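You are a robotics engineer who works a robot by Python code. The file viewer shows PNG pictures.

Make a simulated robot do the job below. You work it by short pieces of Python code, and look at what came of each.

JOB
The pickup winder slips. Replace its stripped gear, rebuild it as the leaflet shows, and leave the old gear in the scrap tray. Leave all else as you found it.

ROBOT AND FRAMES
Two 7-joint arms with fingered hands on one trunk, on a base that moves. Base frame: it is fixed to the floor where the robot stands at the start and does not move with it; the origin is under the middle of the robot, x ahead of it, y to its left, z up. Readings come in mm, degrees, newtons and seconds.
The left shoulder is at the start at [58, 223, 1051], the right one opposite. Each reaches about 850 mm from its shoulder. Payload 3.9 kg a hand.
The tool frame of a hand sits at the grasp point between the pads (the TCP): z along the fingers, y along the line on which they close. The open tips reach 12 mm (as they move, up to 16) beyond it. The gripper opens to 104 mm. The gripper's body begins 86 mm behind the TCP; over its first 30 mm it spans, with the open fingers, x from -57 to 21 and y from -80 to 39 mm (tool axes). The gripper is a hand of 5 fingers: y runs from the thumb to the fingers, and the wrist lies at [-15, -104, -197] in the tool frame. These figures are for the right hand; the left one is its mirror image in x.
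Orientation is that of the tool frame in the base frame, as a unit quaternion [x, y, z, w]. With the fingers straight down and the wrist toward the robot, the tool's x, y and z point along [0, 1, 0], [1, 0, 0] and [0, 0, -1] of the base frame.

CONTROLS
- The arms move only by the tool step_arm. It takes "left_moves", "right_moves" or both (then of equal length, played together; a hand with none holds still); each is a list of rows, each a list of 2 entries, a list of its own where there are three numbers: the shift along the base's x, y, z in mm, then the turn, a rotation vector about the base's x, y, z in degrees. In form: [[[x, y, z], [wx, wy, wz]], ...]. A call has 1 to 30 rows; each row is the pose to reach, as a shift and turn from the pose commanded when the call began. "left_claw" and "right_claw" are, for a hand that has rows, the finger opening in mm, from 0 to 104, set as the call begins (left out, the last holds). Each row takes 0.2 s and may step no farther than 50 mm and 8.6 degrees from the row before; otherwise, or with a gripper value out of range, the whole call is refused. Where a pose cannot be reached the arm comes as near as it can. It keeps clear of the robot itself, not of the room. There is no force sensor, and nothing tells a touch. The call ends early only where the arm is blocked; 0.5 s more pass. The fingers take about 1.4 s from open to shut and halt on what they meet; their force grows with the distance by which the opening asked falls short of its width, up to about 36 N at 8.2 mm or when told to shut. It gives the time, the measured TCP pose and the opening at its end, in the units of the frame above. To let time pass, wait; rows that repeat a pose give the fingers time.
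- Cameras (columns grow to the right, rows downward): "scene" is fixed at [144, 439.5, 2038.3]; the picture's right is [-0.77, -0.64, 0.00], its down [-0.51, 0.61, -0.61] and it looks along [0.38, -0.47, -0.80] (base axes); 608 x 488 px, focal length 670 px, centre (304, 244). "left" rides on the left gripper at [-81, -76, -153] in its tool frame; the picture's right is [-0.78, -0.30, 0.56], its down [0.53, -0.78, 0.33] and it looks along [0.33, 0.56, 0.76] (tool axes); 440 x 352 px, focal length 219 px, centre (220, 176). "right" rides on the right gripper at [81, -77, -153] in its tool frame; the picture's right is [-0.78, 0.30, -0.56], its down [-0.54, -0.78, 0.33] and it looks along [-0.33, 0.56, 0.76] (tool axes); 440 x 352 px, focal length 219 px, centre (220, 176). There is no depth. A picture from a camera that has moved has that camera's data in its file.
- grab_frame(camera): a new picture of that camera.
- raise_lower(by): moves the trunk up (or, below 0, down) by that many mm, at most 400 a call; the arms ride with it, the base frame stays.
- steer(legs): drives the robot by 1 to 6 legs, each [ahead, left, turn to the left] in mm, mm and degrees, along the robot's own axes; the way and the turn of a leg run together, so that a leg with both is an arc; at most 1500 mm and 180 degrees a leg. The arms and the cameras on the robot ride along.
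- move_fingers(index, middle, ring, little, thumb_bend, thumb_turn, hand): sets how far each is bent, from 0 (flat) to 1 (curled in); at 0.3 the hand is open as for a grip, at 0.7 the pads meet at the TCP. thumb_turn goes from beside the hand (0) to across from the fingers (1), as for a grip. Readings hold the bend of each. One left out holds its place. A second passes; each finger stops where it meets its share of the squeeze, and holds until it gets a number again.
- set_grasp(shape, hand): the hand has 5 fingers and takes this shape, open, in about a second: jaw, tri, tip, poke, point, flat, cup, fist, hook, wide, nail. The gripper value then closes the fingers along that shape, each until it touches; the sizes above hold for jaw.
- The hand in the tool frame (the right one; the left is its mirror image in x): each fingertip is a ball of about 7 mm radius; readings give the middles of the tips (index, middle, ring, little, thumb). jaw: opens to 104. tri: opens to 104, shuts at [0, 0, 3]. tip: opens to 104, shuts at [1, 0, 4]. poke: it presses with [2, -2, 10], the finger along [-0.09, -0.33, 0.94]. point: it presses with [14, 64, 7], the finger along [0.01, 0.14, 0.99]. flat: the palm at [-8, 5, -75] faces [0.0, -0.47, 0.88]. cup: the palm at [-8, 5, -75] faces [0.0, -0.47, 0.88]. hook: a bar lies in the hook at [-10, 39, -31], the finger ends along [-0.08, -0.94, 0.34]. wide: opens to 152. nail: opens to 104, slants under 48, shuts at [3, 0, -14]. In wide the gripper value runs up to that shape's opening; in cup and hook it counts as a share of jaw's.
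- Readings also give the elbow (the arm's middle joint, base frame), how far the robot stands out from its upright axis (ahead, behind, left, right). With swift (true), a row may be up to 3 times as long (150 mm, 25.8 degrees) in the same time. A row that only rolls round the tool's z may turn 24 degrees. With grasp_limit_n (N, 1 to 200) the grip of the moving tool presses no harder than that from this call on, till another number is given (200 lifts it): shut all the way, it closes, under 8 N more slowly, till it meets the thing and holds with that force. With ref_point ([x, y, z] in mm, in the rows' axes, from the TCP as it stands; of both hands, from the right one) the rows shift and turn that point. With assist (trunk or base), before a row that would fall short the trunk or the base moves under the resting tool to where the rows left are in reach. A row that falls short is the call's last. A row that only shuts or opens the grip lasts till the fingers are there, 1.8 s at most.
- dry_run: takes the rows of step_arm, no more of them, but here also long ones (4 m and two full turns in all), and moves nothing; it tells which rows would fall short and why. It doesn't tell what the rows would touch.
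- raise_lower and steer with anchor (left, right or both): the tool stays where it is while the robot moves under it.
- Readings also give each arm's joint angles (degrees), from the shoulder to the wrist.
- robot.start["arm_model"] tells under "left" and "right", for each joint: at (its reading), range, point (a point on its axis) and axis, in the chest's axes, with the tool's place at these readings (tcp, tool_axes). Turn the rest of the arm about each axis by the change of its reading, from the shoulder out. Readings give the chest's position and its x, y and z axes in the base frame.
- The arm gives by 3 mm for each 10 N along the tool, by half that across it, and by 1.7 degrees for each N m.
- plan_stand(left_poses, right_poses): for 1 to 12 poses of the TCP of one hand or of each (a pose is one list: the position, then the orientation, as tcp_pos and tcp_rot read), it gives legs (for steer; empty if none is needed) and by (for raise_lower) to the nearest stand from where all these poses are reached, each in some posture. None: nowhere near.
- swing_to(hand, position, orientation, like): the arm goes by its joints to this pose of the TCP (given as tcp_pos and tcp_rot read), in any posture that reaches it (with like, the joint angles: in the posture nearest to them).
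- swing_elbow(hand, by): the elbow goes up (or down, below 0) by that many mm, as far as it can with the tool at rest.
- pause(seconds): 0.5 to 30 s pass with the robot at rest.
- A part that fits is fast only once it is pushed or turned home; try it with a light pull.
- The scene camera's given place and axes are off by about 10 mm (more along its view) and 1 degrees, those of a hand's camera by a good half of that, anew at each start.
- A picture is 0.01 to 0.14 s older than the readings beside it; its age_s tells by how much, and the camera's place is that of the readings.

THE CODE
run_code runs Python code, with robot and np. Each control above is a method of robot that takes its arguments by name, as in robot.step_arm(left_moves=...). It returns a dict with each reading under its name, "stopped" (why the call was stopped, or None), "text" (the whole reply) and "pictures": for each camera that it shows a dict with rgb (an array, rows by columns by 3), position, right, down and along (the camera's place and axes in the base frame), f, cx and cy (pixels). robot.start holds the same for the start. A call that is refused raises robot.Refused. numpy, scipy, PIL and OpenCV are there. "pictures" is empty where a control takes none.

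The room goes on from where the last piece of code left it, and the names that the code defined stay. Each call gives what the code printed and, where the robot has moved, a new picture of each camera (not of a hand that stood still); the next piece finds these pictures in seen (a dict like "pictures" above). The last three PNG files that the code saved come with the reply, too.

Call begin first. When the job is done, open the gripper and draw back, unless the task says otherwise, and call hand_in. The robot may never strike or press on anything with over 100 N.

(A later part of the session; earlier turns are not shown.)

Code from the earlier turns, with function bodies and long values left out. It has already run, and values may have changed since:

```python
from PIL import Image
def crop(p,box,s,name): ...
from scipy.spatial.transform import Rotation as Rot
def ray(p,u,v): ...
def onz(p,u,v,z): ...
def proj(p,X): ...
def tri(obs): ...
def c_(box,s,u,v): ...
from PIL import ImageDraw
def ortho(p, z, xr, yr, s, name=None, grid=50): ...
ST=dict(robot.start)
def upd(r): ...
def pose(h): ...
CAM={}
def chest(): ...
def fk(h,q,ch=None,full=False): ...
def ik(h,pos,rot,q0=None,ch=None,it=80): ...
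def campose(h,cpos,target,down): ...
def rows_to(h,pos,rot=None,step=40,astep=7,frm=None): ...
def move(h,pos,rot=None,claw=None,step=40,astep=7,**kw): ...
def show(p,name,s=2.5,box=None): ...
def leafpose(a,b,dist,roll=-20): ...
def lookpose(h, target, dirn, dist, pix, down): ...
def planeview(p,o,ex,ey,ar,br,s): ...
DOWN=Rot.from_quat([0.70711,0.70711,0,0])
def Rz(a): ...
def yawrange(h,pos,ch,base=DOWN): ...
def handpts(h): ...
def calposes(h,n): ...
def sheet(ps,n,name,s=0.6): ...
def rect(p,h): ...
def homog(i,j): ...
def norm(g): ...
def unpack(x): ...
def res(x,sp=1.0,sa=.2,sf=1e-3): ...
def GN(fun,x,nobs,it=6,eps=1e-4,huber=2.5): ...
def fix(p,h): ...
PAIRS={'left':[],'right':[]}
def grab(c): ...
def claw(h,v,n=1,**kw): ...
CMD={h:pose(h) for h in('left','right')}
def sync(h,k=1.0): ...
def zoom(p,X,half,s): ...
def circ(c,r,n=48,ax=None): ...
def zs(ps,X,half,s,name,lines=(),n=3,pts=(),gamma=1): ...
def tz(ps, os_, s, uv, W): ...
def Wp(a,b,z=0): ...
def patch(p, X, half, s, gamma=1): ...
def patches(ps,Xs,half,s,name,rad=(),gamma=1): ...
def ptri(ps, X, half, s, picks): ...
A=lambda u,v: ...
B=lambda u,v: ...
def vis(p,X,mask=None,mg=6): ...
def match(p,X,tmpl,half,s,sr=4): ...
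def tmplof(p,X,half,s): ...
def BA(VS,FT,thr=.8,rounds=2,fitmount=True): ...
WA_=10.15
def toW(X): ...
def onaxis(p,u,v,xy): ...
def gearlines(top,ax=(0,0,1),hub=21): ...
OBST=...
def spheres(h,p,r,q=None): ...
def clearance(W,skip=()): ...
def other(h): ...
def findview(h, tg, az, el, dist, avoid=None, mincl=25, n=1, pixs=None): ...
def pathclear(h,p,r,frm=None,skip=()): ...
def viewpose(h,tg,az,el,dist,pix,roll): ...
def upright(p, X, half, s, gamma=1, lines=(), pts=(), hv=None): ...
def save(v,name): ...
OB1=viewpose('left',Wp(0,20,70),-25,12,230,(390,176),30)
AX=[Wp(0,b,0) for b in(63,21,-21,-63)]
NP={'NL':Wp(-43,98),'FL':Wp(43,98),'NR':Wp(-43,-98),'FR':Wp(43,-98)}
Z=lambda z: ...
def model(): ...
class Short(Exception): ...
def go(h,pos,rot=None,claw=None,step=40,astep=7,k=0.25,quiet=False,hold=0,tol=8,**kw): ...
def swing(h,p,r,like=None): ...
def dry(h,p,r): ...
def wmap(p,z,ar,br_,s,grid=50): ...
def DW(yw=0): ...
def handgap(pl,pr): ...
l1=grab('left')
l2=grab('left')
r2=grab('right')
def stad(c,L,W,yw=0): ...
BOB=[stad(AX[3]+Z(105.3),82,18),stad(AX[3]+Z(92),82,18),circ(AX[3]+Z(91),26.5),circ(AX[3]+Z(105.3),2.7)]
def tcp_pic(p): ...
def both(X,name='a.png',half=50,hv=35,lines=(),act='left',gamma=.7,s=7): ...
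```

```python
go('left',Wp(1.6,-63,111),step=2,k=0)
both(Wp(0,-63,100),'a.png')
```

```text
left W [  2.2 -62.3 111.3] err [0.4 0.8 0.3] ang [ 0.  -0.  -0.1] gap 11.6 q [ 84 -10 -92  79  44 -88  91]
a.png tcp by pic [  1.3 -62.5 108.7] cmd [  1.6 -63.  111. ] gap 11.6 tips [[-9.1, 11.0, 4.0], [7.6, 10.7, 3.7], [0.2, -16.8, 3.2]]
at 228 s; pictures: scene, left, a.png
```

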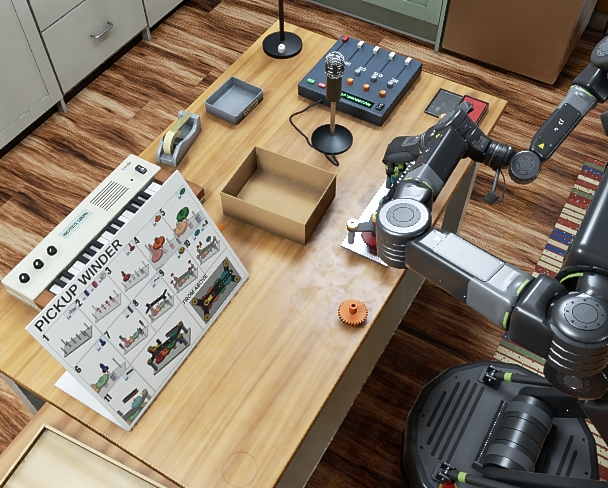

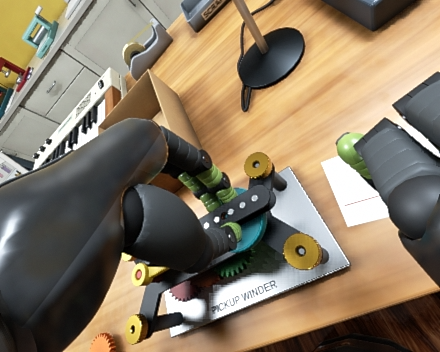

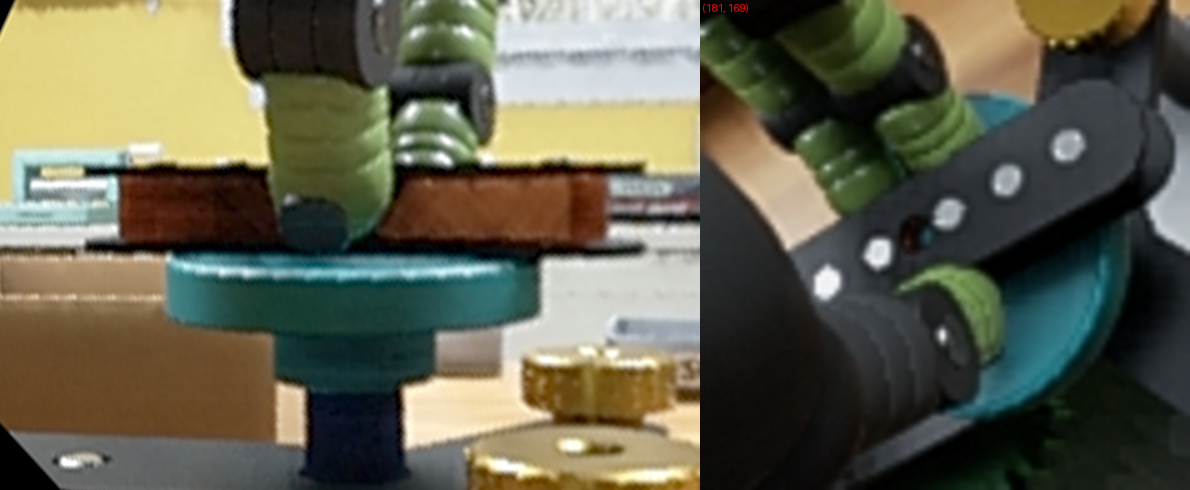

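```python
go('left',Wp(1.6,-63,117),step=2,k=0)
both(Wp(0,-63,90),'a.png',hv=55)
go('left',Wp(1.6,-63,122),step=1.5,k=0)
both(Wp(0,-63,90),'b.png',hv=55)
```

```text
left W [  1.4 -62.8 116.7] err [-0.3  0.1 -0.3] ang [ 0.  -0.  -0.1] gap 11.6 q [ 84 -10 -92  79  45 -88  91]
a.png tcp by pic [  0.3 -61.7 115.1] cmd [  1.6 -63.  117. ] gap 11.6 tips [[-9.1, 11.0, 4.0], [7.6, 10.7, 3.7], [0.2, -16.8, 3.2]]
left W [  1.1 -62.6 122.7] err [-0.6  0.3  0.7] ang [ 0.  -0.  -0.1] gap 10.9 q [ 85 -10 -92  79  46 -88  91]
b.png tcp by pic [  0.9 -62.8 121.5] cmd [  1.6 -63.  122. ] gap 10.9 tips [[-10.4, 10.4, 3.5], [7.6, 10.7, 3.7], [0.2, -16.8, 3.2]]
at 230 s; pictures: scene, left, a.png, b.png
```

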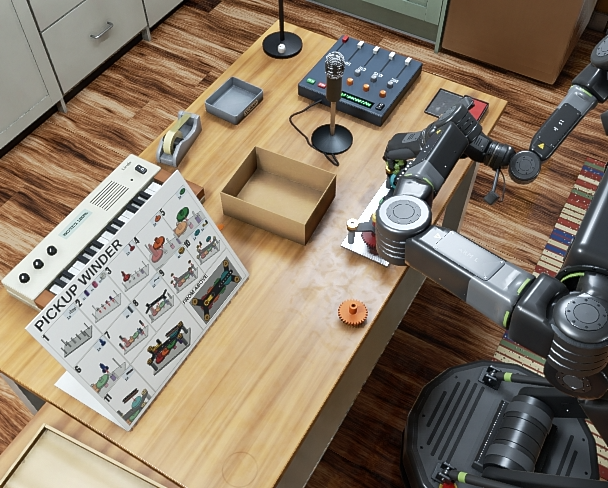

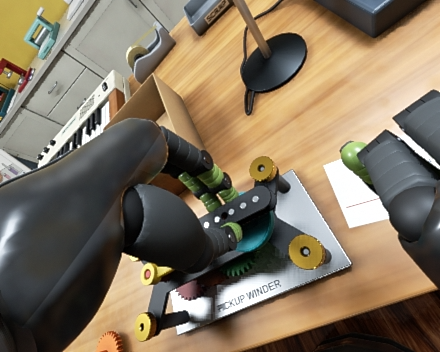

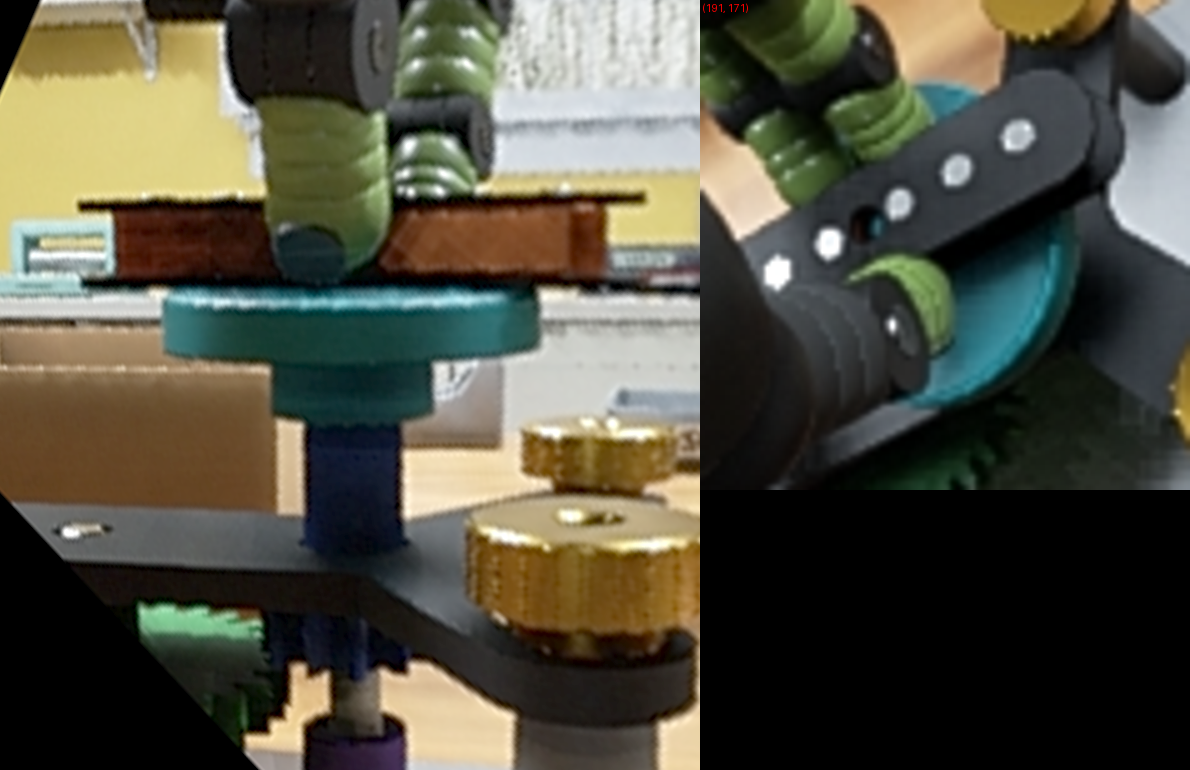

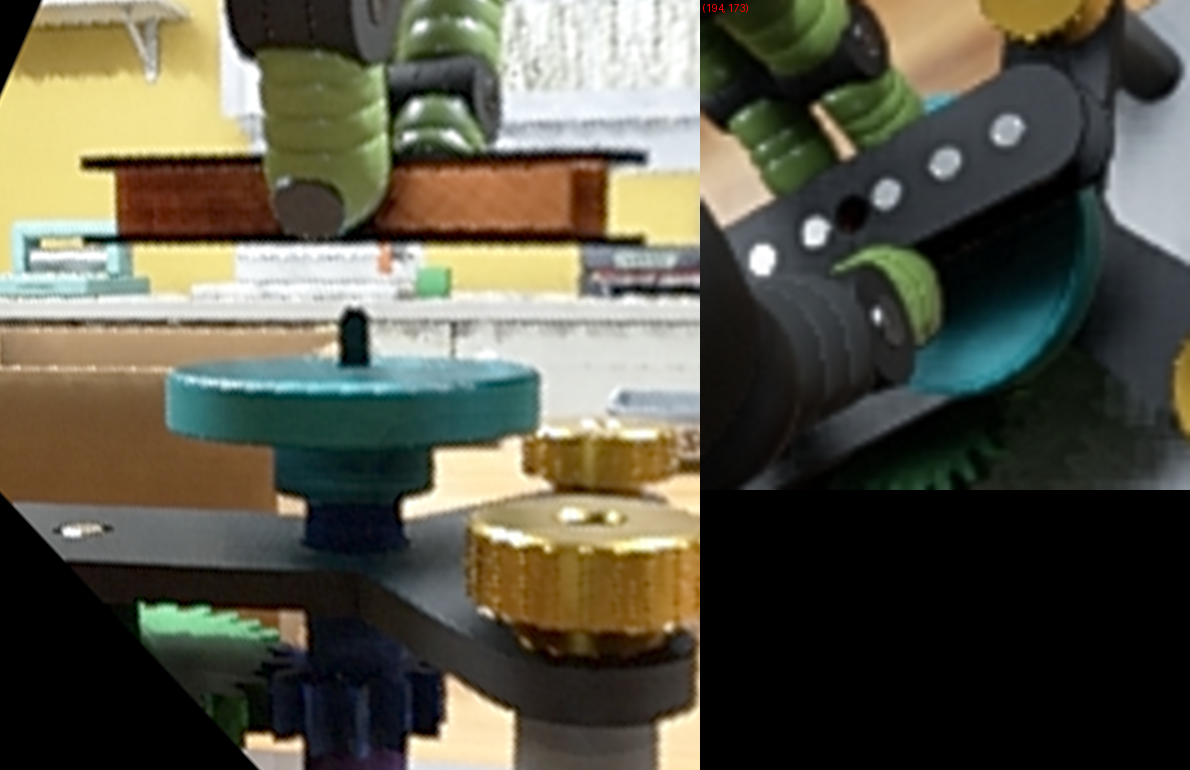

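```python
SPOT={'bob':(80,470),'face':(-10,470),'crank':(80,350),'NL':(-25,340),'FL':(-25,395),'NR':(100,-160),'FR':(100,-220),'green':(-30,175),'old':(60,240)}
go('left',Wp(0,-63,190),step=20,quiet=True)
go('left',Wp(0,200,190),step=30,quiet=True)
go('left',Wp(*SPOT['bob'],150),step=30,quiet=True)
go('left',Wp(*SPOT['bob'],25),step=20)
go('left',Wp(*SPOT['bob'],13.2),step=3,k=0)
p1=grab('left');print(toW(tcp_pic(p1)[0]))
claw('left',36,3)
go('left',Wp(*SPOT['bob'],60),step=10,k=0)
p2=grab('left')
zs([p1,p2],Wp(*SPOT['bob'],10),60,5,'a.png',[stad(Wp(SPOT['bob'][0]-2,470,12.5),82,18)])
```

```text
left W [ 79.9 469.4  24.6] err [-0.  -0.6 -0.4] ang [-0.3  0.1  0.2] gap 10.6 q [ 72  63 -90  91  53 -43  46]
left W [ 81.2 469.8  12.9] err [ 1.2  0.1 -0.3] ang [-0.1  0.   0.2] gap 10.6 q [ 73  62 -93  91  52 -41  48]
[ 78.8 468.7  12.6]
left W [ 79.9 470.4  59.6] err [-0.1  0.4 -0.4] ang [-0.2  0.1  0.2] gap 36.7 q [ 77  65 -90  95  57 -47  44]
at 243 s; pictures: scene, left, a.png
```

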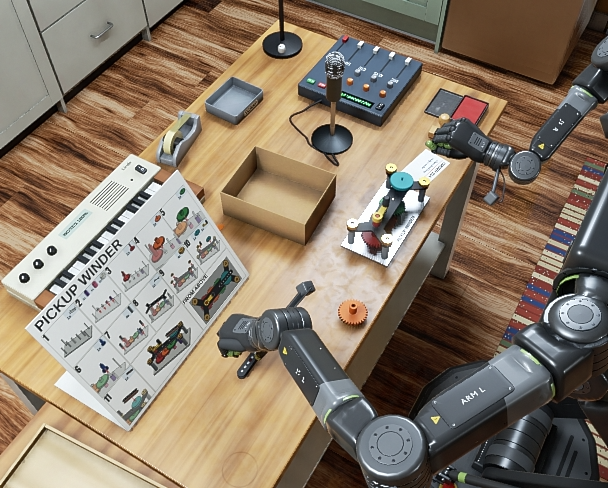

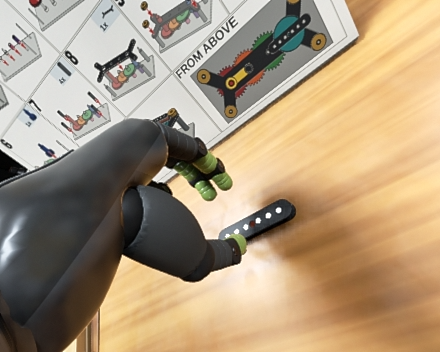

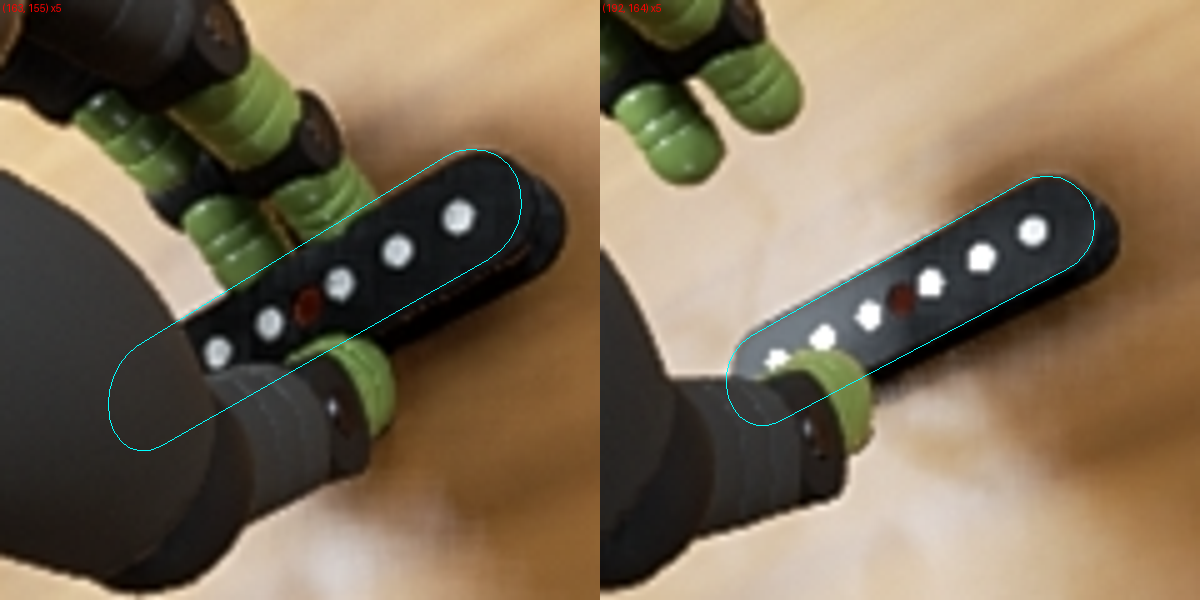

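```python
go('left',Wp(60,440,170),quiet=True)
go('left',Wp(0,150,190),quiet=True)
go('left',Wp(0,-63,170),claw=68,quiet=True)
go('left',Wp(0,-63,125),step=20)
FACE=[circ(AX[3]+Z(91.3),26.5),circ(AX[3]+Z(84),26.5),circ(AX[3]+Z(100),2),circ(AX[3]+Z(75),11)]
F_seated=both(Wp(0,-63,90),'a.png',lines=FACE)
go('left',Wp(0.5,-63,91.5),step=8)
claw('left',0,3,grasp_limit_n=22)
G_face=both(Wp(0,-63,90),'b.png',lines=FACE)
```

```text
left W [  1.2 -63.9 125.1] err [ 1.3 -0.7  0.1] ang [-0.1  0.   0.1] gap 67.0 q [ 86 -10 -92  79  47 -88  92]
a.png tcp by pic [  0.2 -62.7 123. ] cmd [  0.3 -63.2 125. ] gap 67.0 tips [[-8.7, 41.3, 3.8], [8.8, 40.9, 4.2], [-0.3, -42.2, 2.3]]
left W [  1.3 -62.   92.6] err [0.6 1.1 1.1] ang [-0.1  0.   0. ] gap 67.0 q [ 82 -10 -94  78  43 -87  92]
b.png tcp by pic [ -0.4 -63.2  89.5] cmd [  0.7 -62.7  91.8] gap 42.9 tips [[-8.7, 28.6, 4.1], [9.2, 29.2, 4.0], [-0.2, -31.0, 3.2]]
at 253 s; pictures: scene, left, a.png, b.png
```

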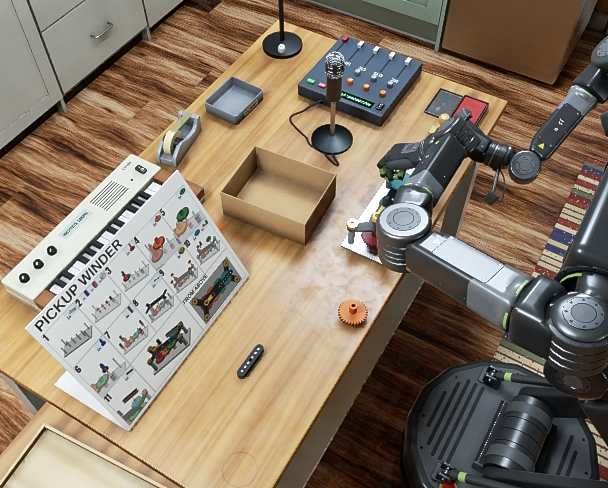

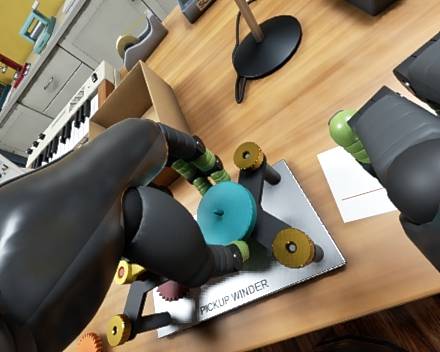

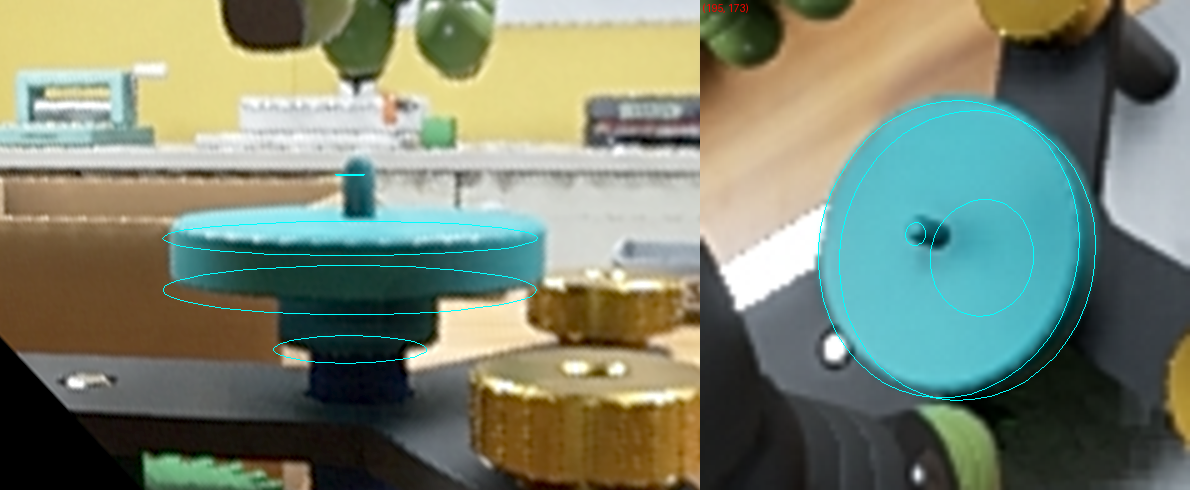

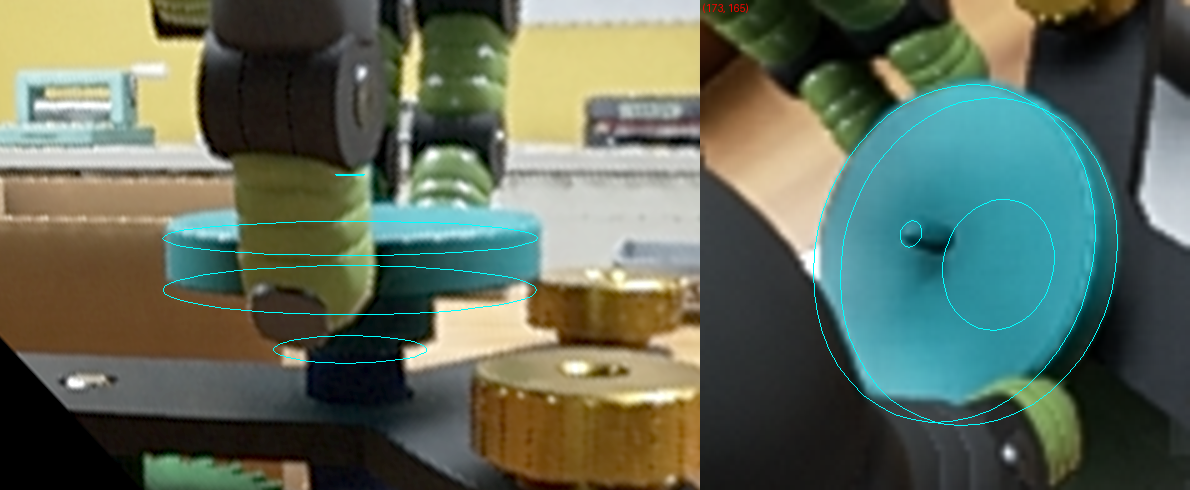

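```python
def updcam():
    for h in PAIRS:
        a=np.unique(np.round([x[0] for x in PAIRS[h]],2),axis=0)
        CAM[h]=(a.mean(0),Rot.concatenate([x[1] for x in PAIRS[h]]).mean());print(h,len(a),CAM[h][0],a.std(0))
updcam()
go('left',CMD['left'][0]+Z(11),step=2,k=0)
go('left',CMD['left'][0]+Z(6),step=1.5,k=0)
both(Wp(0,-63,90),'a.png',hv=50)
```

```text
left 22 [ -81.2  -76.7 -151.8] [0.9 0.9 0.9]
right 22 [  80.8  -76.6 -154. ] [0.7 1.2 0.9]
left W [  0.3 -62.4 102.4] err [-0.4  0.2 -0.4] ang [-0.  0.  0.] gap 42.0 q [ 82 -10 -92  79  44 -88  92]
left W [  0.5 -63.2 108.8] err [-0.1 -0.5  0. ] ang [-0.  0.  0.] gap 41.5 q [ 83 -10 -92  79  44 -88  91]
a.png tcp by pic [  1.  -63.5 109.5] cmd [  0.7 -62.7 108.8] gap 41.5 tips [[-9.2, 27.1, 3.8], [9.2, 29.2, 4.0], [0.0, -31.1, 2.8]]
at 257 s; pictures: scene, left, a.png
```

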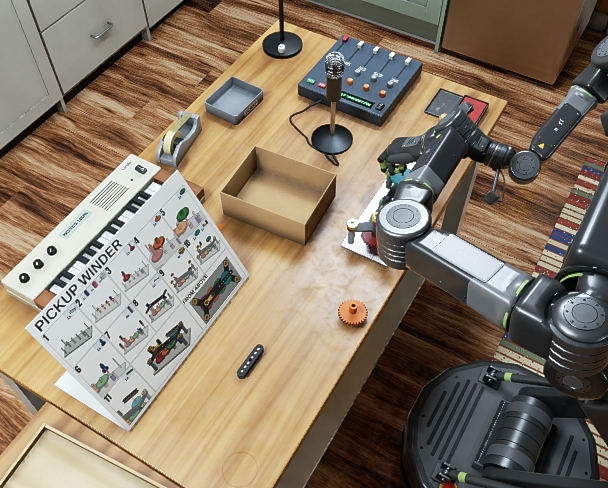

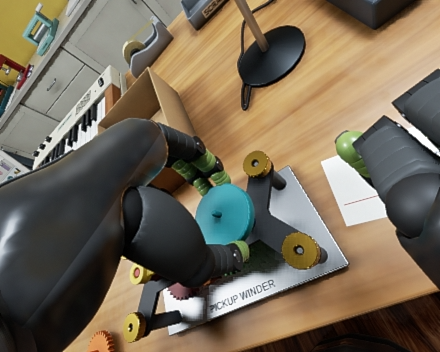

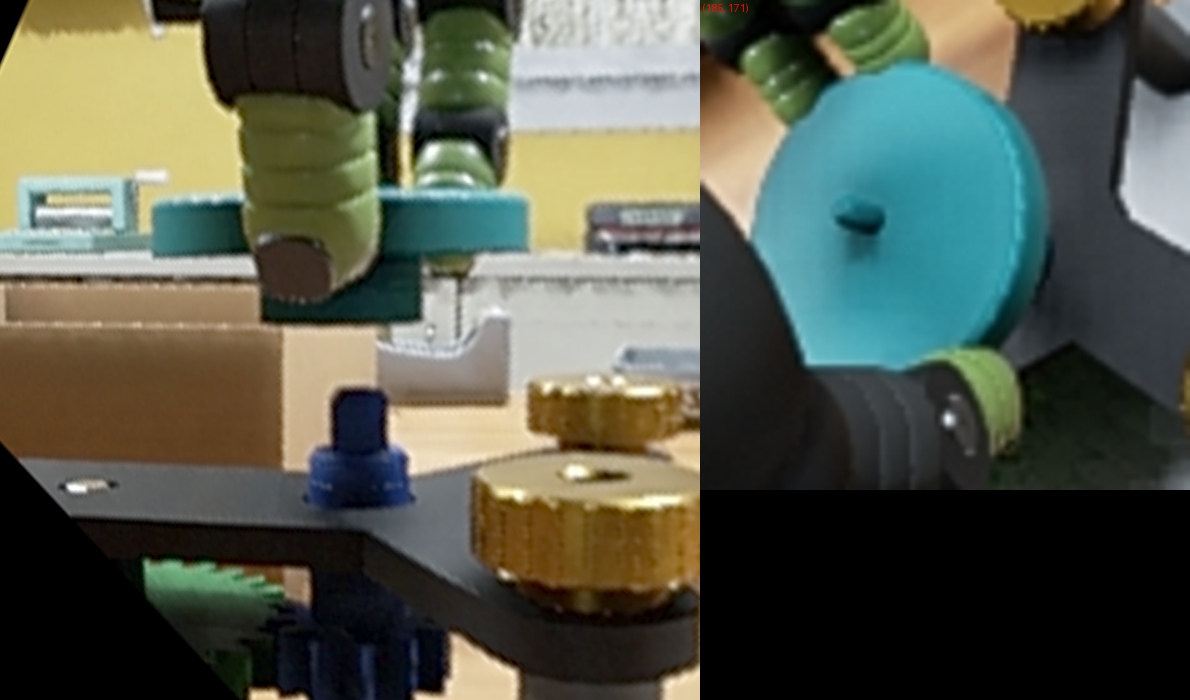

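```python
def carry(h,pos,rot=None,z=190,via=None,step=30):
    w=toW(CMD[h][0]);t=toW(pos)
    if w[2]<z-1: go(h,Wp(w[0],w[1],z),step=20,quiet=True)
    for v in(via or []): go(h,Wp(v[0],v[1],z),step=step,quiet=True)
    go(h,Wp(t[0],t[1],z),rot,step=step,quiet=True)
    go(h,pos,step=22)
def putdown(h,ab,z,opening,rot=None,zc=175,name='a.png',lines=()):
    carry(h,Wp(*ab,z+12),rot,z=zc)
    go(h,Wp(*ab,z),step=3,k=0)
    p1=grab(h);print(toW(tcp_pic(p1)[0]))
    claw(h,opening,3)
    go(h,Wp(*ab,z+50),step=10,k=0,quiet=True)
    p2=grab(h)
    zs([p1,p2],Wp(*ab,10),55,5,name,lines);return p1,p2
PD={}
PD['face']=putdown('left',SPOT['face'],15.2,70,lines=[circ(Wp(*SPOT['face'],17.3),26.5)])
```

```text
left W [-10.1 468.7  26.3] err [ 0.2 -1.3 -0.9] ang [-0.1 -0.1  0. ] gap 40.7 q [ 70  76 -94 111  42 -44  58]
left W [-10.4 469.6  16.2] err [-0.3 -0.5  1. ] ang [-0.  -0.2  0. ] gap 40.7 q [ 69  75 -94 110  41 -43  59]
[ -9.7 470.4  17.8]
at 269 s; pictures: scene, left, a.png
```

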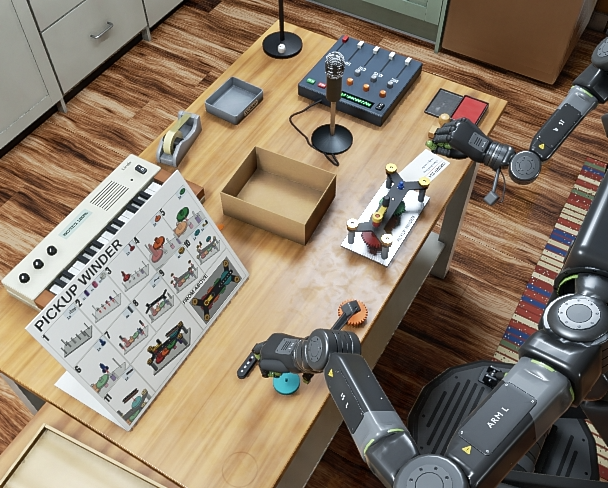

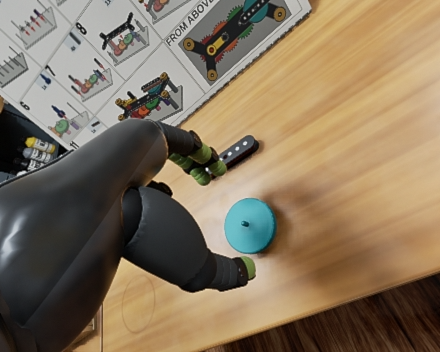

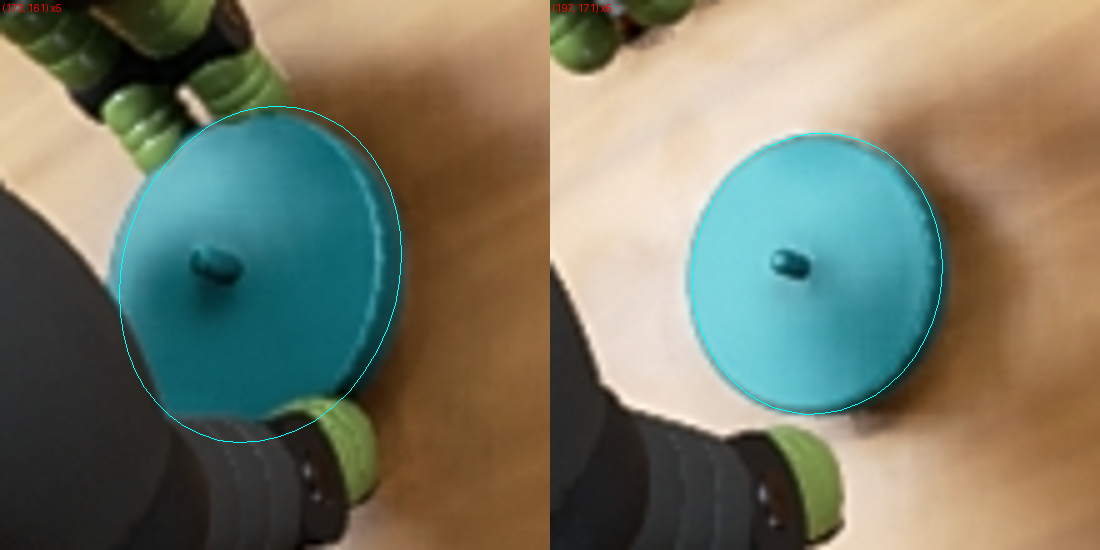

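```python
go('left',Wp(0,400,170),quiet=True)
OBST['winder']=([-62,-118,0],[62,118,86]);OBST['crank']=([-12,10,0],[12,75,118]);OBST['parts']=([-90,130,0],[130,520,45])
def work(h,pts,yws):
    out=[]
    for p in pts:
        for yw in yws: out.append(spheres(h,p,DW(yw),ik(h,p,DW(yw))[0]))
    return np.vstack(out)
Wo=work('left',[Wp(0,63,92),Wp(0,63,140)],[0])
for az,el,ds in[(0,8,230),(20,8,230),(40,8,240),(60,8,260)]:
    print(az);v=findview('right',Wp(0,63,85),az,el,ds,avoid=Wo,n=2,pixs=[(345,176),(320,100),(360,100),(370,176),(330,260)],mincl=20)
```

```text
0
view [-81.1 -54.5 144.9] ((360, 100), -60, 57, 20, array([ 24.,  39., -76., 135., -65., -93.,  48.]))
view [-71.9 -45.6 117.7] ((370, 176), -30, 33, 48, array([ 21.,  42., -78., 126., -75., -89.,  94.]))
20
view [-106.6  130.9  174.3] ((360, 100), 180, 65, 30, array([  56.,   31., -110.,  133.,  -46.,  -72.,  -56.]))
view [-101.9  137.9  130.1] ((370, 176), 180, 49, 47, array([  65.,   29., -113.,  134.,  -25.,  -71.,  -53.]))
40
view [-133.5   93.4  131.5] ((320, 100), 150, 58, 68, array([  54.,   50., -113.,  131.,  -63.,  -44.,  -69.]))
view [  5.8 -85.4 146.3] ((360, 100), -60, 27, 25, array([ 59.,  70., -97., 123., -72., -42., 104.]))
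60
view [ 24.9 -62.9 176.6] ((320, 100), -90, 60, 23, array([  84.,   69., -114.,  112., -121.,  -29.,  134.]))
view [-145.8   28.8  134.3] ((320, 100), 150, 61, 81, array([  67.,   67., -118.,  124., -128.,  -26.,   -2.]))
at 270 s; pictures: scene, left
```

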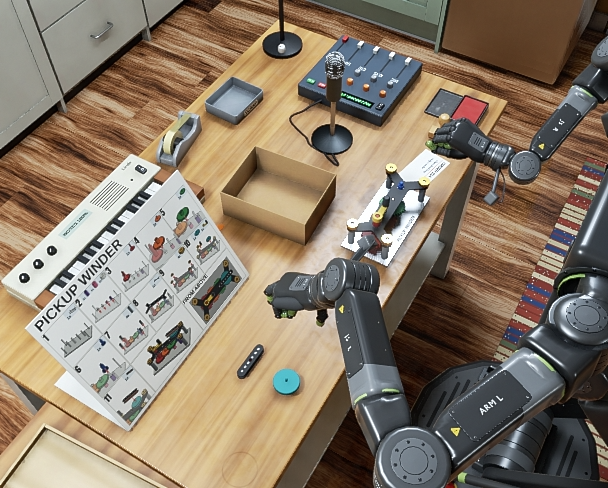

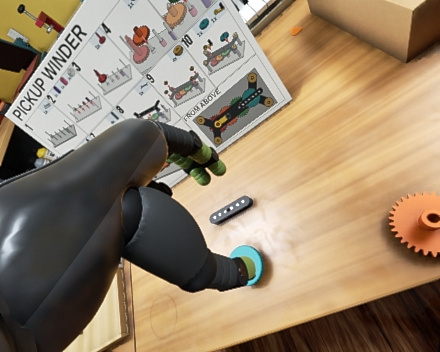

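```python
OR2=viewpose('right',Wp(0,63,85),12,10,240,(370,176),-30)
print(toW(OR2[0]),clearance(spheres('right',*OR2)),handgap((Wp(0,63,92),DW()),OR2),ik('right',*OR2))
go('right',CMD['right'][0]+Z(35),quiet=True)
print(pathclear('right',OR2[0]+Z(25),OR2[1]))
if dry('right',OR2[0]+Z(25),OR2[1]):
    go('right',OR2[0]+Z(25),OR2[1],step=25);go('right',*OR2,step=20)
    go('left',Wp(0,63,170),claw=40,quiet=True)
    go('left',Wp(0,63,130),step=20)
    CR=[circ(AX[0]+Z(95),11),circ(AX[0]+Z(83),11),circ(Wp(0,23,115.5),7.5)]
    C_seated=both(Wp(0,63,90),'a.png',lines=CR)
```

```text
[-56.2 -60.  122. ] (np.float64(21.799288163331042), 'winder') 42.356695414044935 (array([ 17.5,  53.3, -69.3, 129.1, -71.3, -70.3, 102.6]), np.float64(2.3437142008433856e-13), np.float64(1.5139623786078896e-14), np.float64(14.923559351085004))
(np.float64(34.19445607387718), 'winder')
right W [-55.3 -59.4 145.8] err [ 0.7  0.7 -1.2] ang [-0.1 -0.1  0. ] gap 0.0 q [  64   53 -118  134  -60  -96  110]
right W [-56.3 -60.5 122.1] err [-0.1 -0.6  0.1] ang [-0.1 -0.3  0. ] gap 0.0 q [  60   51 -119  130  -62  -96  113]
left W [  0.6  62.6 129.1] err [ 0.7 -0.3 -0.9] ang [0. 0. 0.] gap 40.0 q [ 85  12 -90 103  46 -91  91]
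a.png tcp by pic [  0.8  63.5 129.2] cmd [  0.2  62.9 129.8] gap 40.0 tips [[-7.4, 27.2, 4.1], [8.1, 27.0, 4.6], [0.2, -29.2, 2.3]]
at 278 s; pictures: scene, right, left, a.png
```

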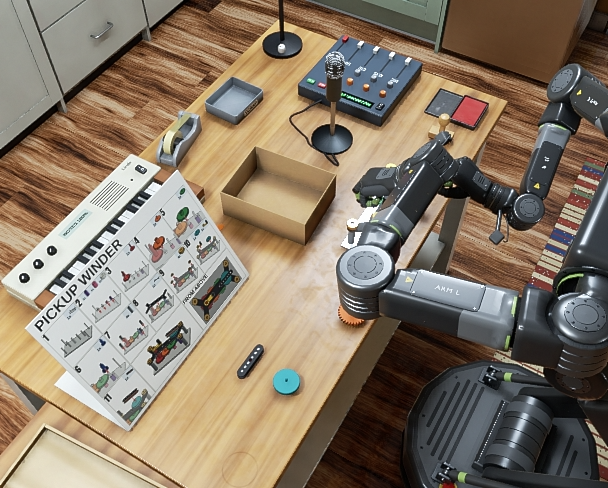

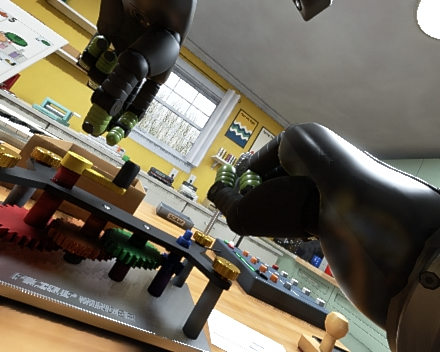

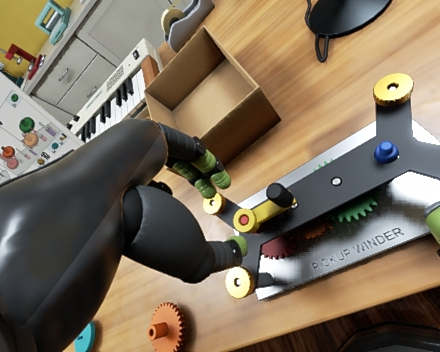

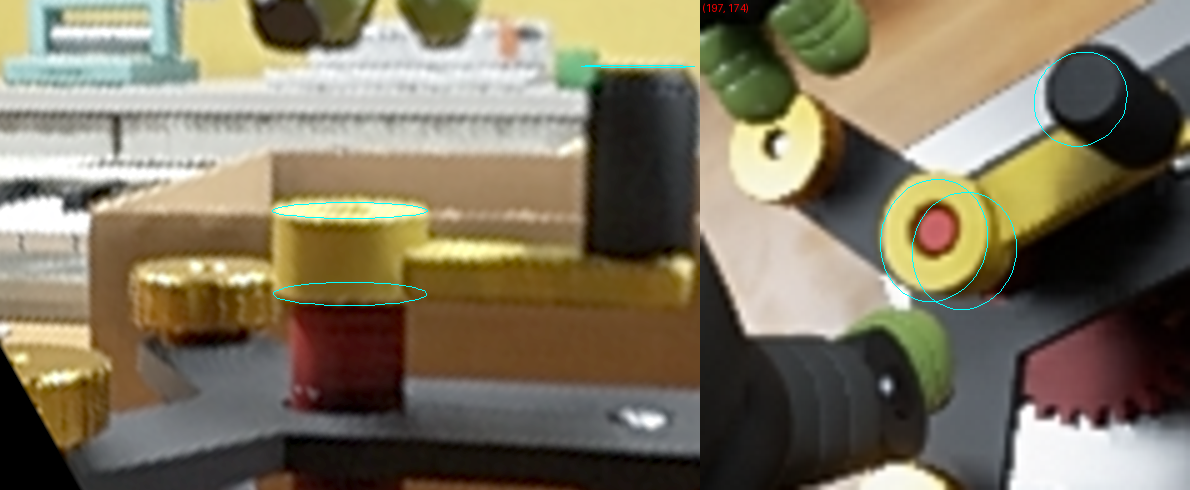

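```python
go('left',Wp(0.6,63,92.8),step=8)
claw('left',0,3,grasp_limit_n=22)
G_crank=both(Wp(0,55,90),'a.png',lines=CR)
go('left',CMD['left'][0]+Z(8),step=1.5,k=0)
both(Wp(0,55,90),'b.png',lines=CR)
```

```text
left W [-0.5 63.8 93.4] err [-1.2  0.6  0.6] ang [0. 0. 0.] gap 40.0 q [ 81  12 -93 102  41 -88  92]
a.png tcp by pic [ 0.7 63.3 92.7] cmd [ 0.3 63.2 92.9] gap 15.1 tips [[-9.3, 12.2, 3.2], [8.7, 14.0, 3.7], [-0.2, -15.3, 3.1]]
left W [  0.8  63.6 103.1] err [0.4 0.4 2.2] ang [ 0.1 -0.1  0. ] gap 12.8 q [ 82  12 -92 102  42 -89  92]
b.png tcp by pic [  0.3  63.5 101.7] cmd [  0.3  63.2 100.9] gap 12.8 tips [[-9.0, 10.9, 3.0], [8.7, 12.2, 3.1], [-0.4, -11.3, 1.4]]
at 283 s; pictures: scene, right, left, a.png, b.png
```

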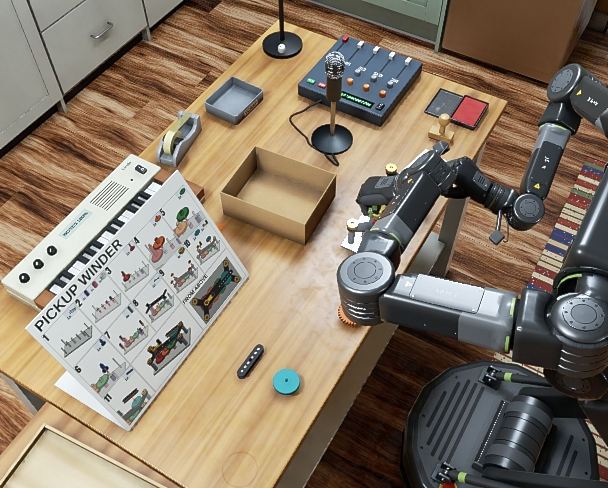

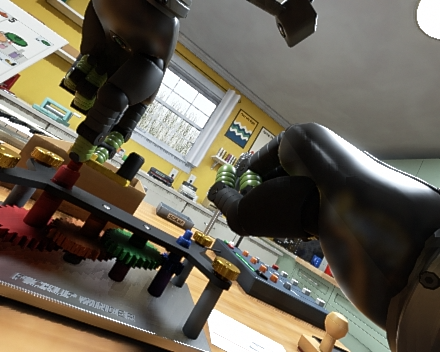

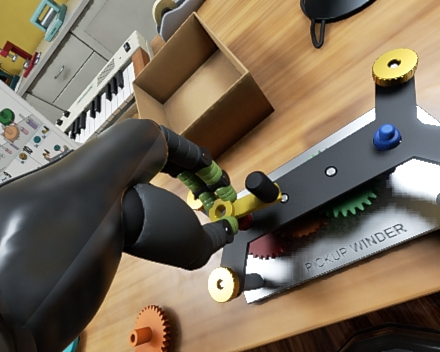

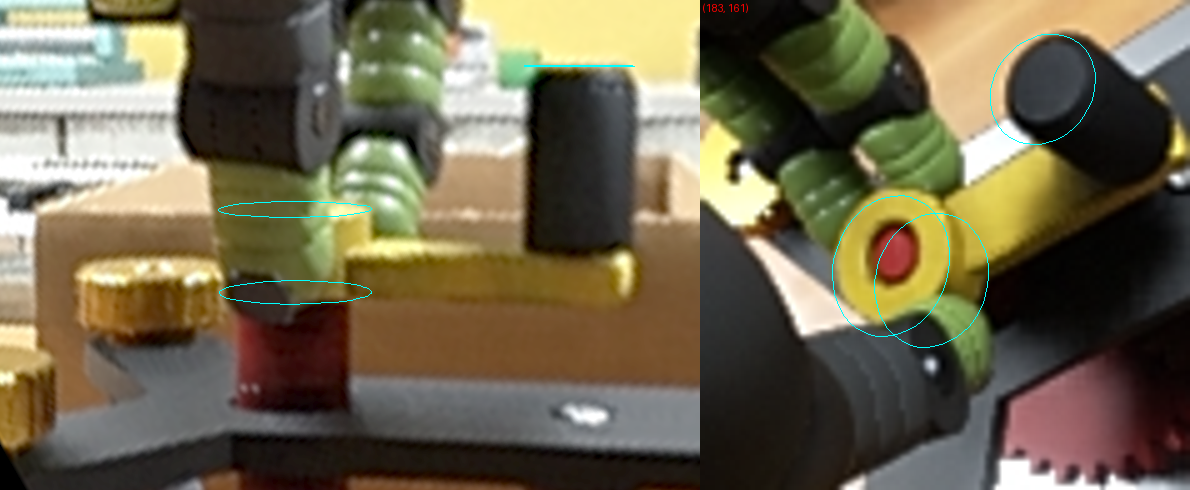

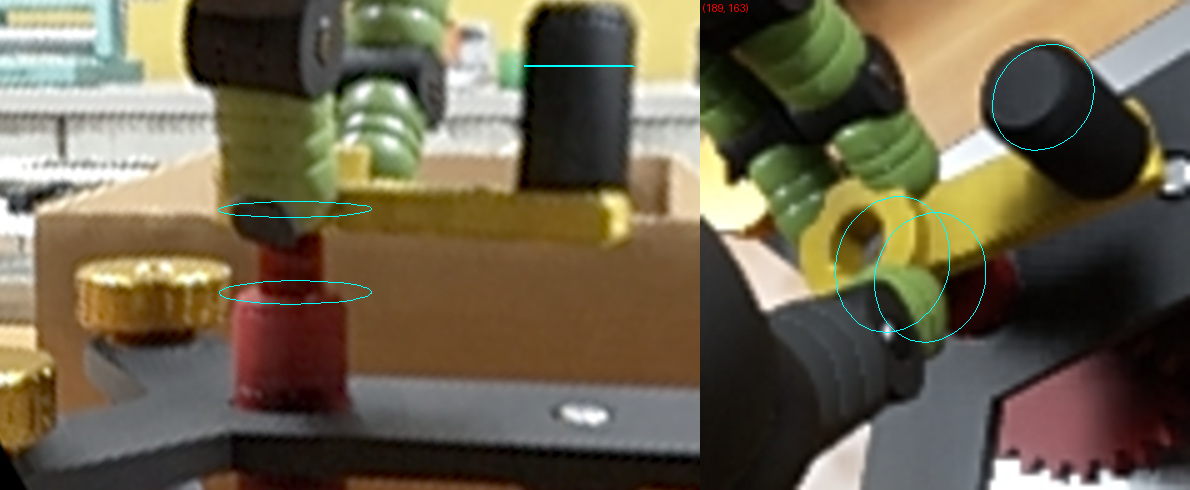

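```python
go('left',CMD['left'][0]+Z(2),step=2,k=0,grasp_limit_n=12,hold=3)
go('left',CMD['left'][0]+Z(12),step=3,k=0)
both(Wp(0,55,105),'a.png')
```

```text
left W [  0.5  63.7 103.6] err [0.1 0.5 0.7] ang [0. 0. 0.] gap 11.6 q [ 82  12 -92 102  42 -89  92]
left W [  0.9  63.  115.3] err [ 0.6 -0.1  0.4] ang [0. 0. 0.] gap 11.7 q [ 84  12 -92 102  44 -89  92]
a.png tcp by pic [  1.4  64.8 115.7] cmd [  0.3  63.2 114.9] gap 11.7 tips [[-7.5, 10.8, 2.6], [10.2, 11.1, 2.9], [0.4, -11.3, 2.1]]
at 285 s; pictures: scene, left, a.png
```

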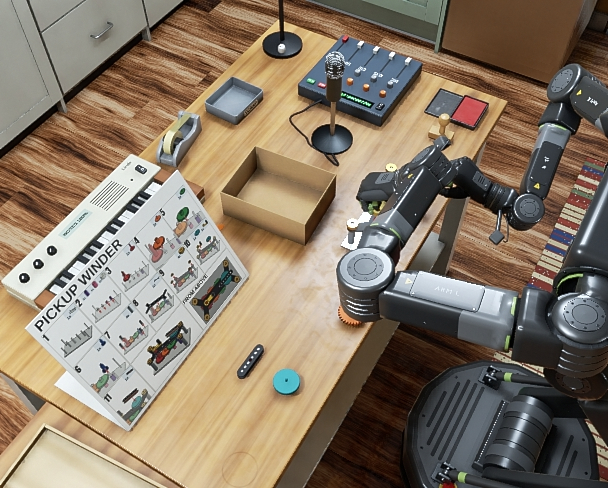

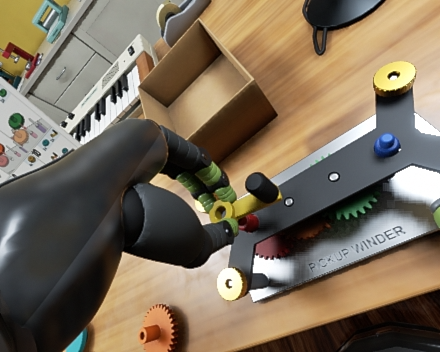

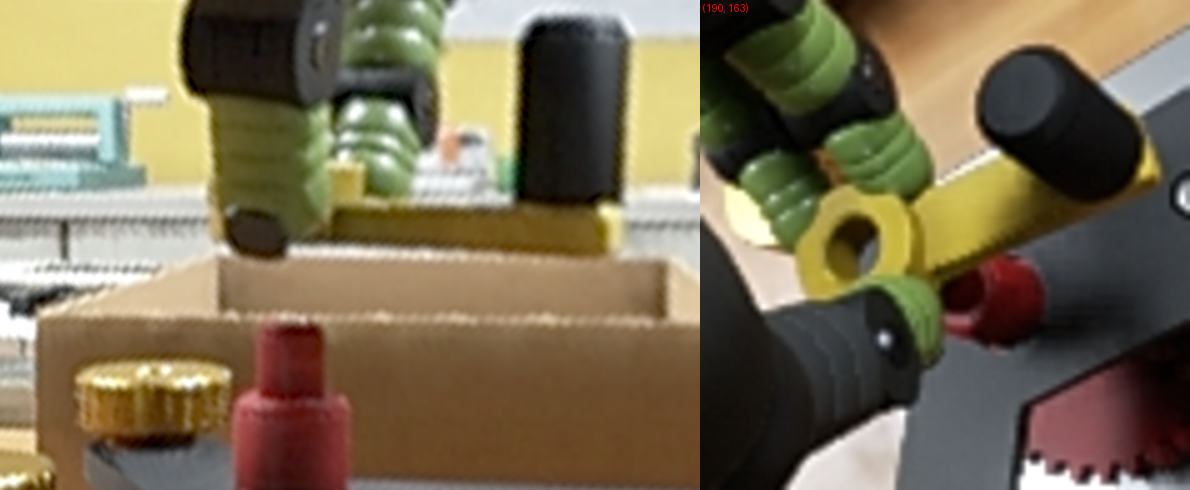

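```python
PD['crank']=putdown('left',SPOT['crank'],12.2,40,lines=[circ(Wp(*SPOT['crank'],12),11)])
```

```text
left W [ 80.3 350.5  24.6] err [0.2 0.6 0.4] ang [-0.1  0.   0. ] gap 12.5 q [ 73  51 -90  98  42 -55  64]
left W [ 80.  351.5  12.9] err [-0.3  1.5  0.7] ang [0.1 0.  0. ] gap 11.2 q [ 71  51 -90  97  40 -54  65]
[ 79.6 350.4  11.3]
at 297 s; pictures: scene, left, a.png
```

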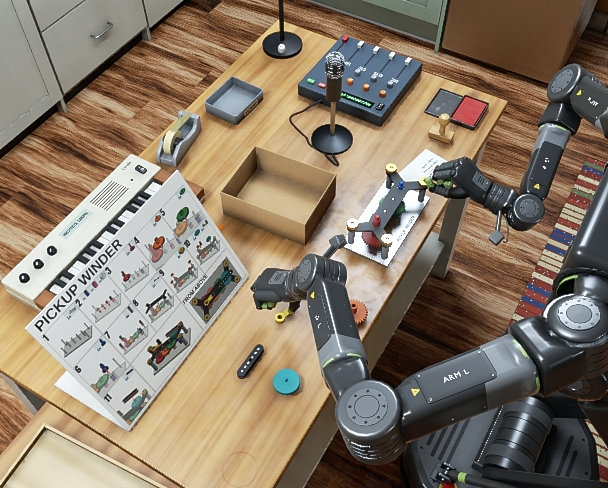

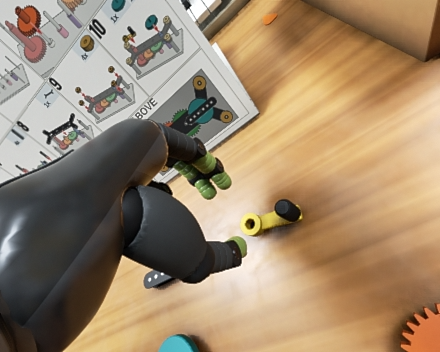

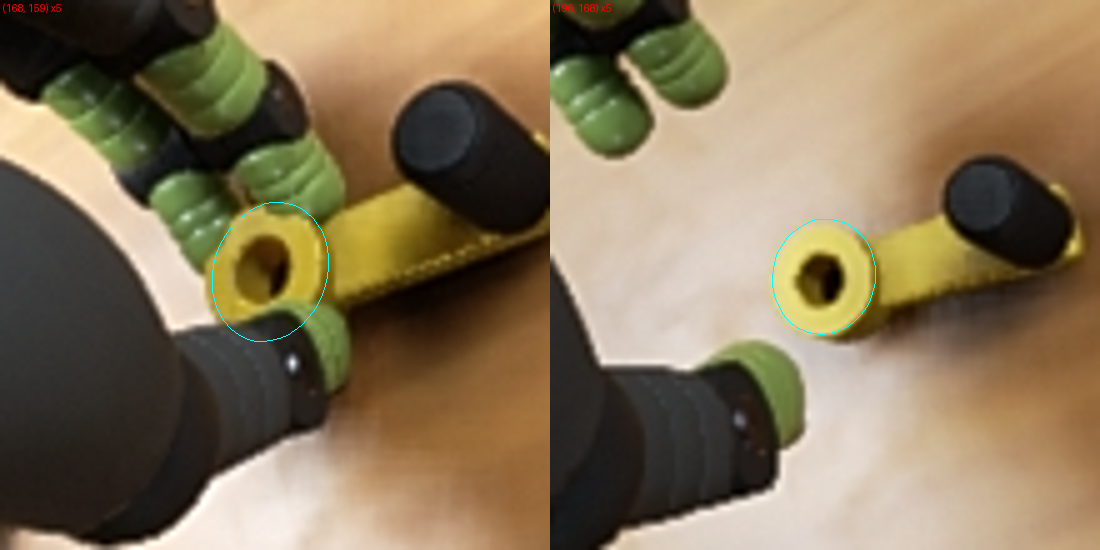

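```python
carry('left',NP['NL']+Z(112),z=170)
claw('left',38,1)
HV=[]
for yw in(60,15,-30,-75,-120):
    if not dry('left',NP['NL']+Z(112),DW(yw)): break
    go('left',NP['NL']+Z(112),DW(yw),astep=12,k=0.15);HV.append(grab('left'))
patches(HV,[NP['NL']+Z(79),AX[0]+Z(94.4),NP['FL']+Z(79)],20,7,'a.png',[13.2,3.3])
print([toW(tcp_pic(p)[0]) for p in HV])
```

```text
left W [-43.1  97.3 112. ] err [-0.  -0.7  0. ] ang [0. 0. 0.] gap 38.9 q [ 82  18 -92 115  42 -94  97]
left W [-43.2  96.1 112.2] err [ 0.1 -1.9  0.2] ang [ 0.3 -0.2 -0.1] gap 37.4 q [  92    0 -101   93   72 -112  151]
left W [-42.6  97.7 113.4] err [ 0.4 -0.2  1.4] ang [-0.  -0.3 -0.4] gap 37.4 q [ 100   10 -109  112   57  -89  121]
left W [-43.1  99.  112. ] err [-0.3  0.9  0. ] ang [ 0.   0.  -0.1] gap 37.4 q [ 101   24 -113  117   49  -57   81]
left W [-43.7 100.4 112. ] err [-1.1  2.2  0. ] ang [-0.1 -0.  -0.1] gap 37.4 q [ 105   27 -120  106   96  -27    0]
left W [-43.7  97.2 111.5] err [-0.5 -0.9 -0.5] ang [-0.2  0.3 -0.2] gap 37.4 q [  91   22 -100   85  125  -62  -69]
[array([-43.8,  97.8, 112.9]), array([-44.2,  99.2, 112.2]), array([-43. ,  98.1, 112.3]), array([-42.2,  99.1, 111.4]), array([-44.4,  97.5, 111.7])]
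at 309 s; pictures: scene, left, a.png
```

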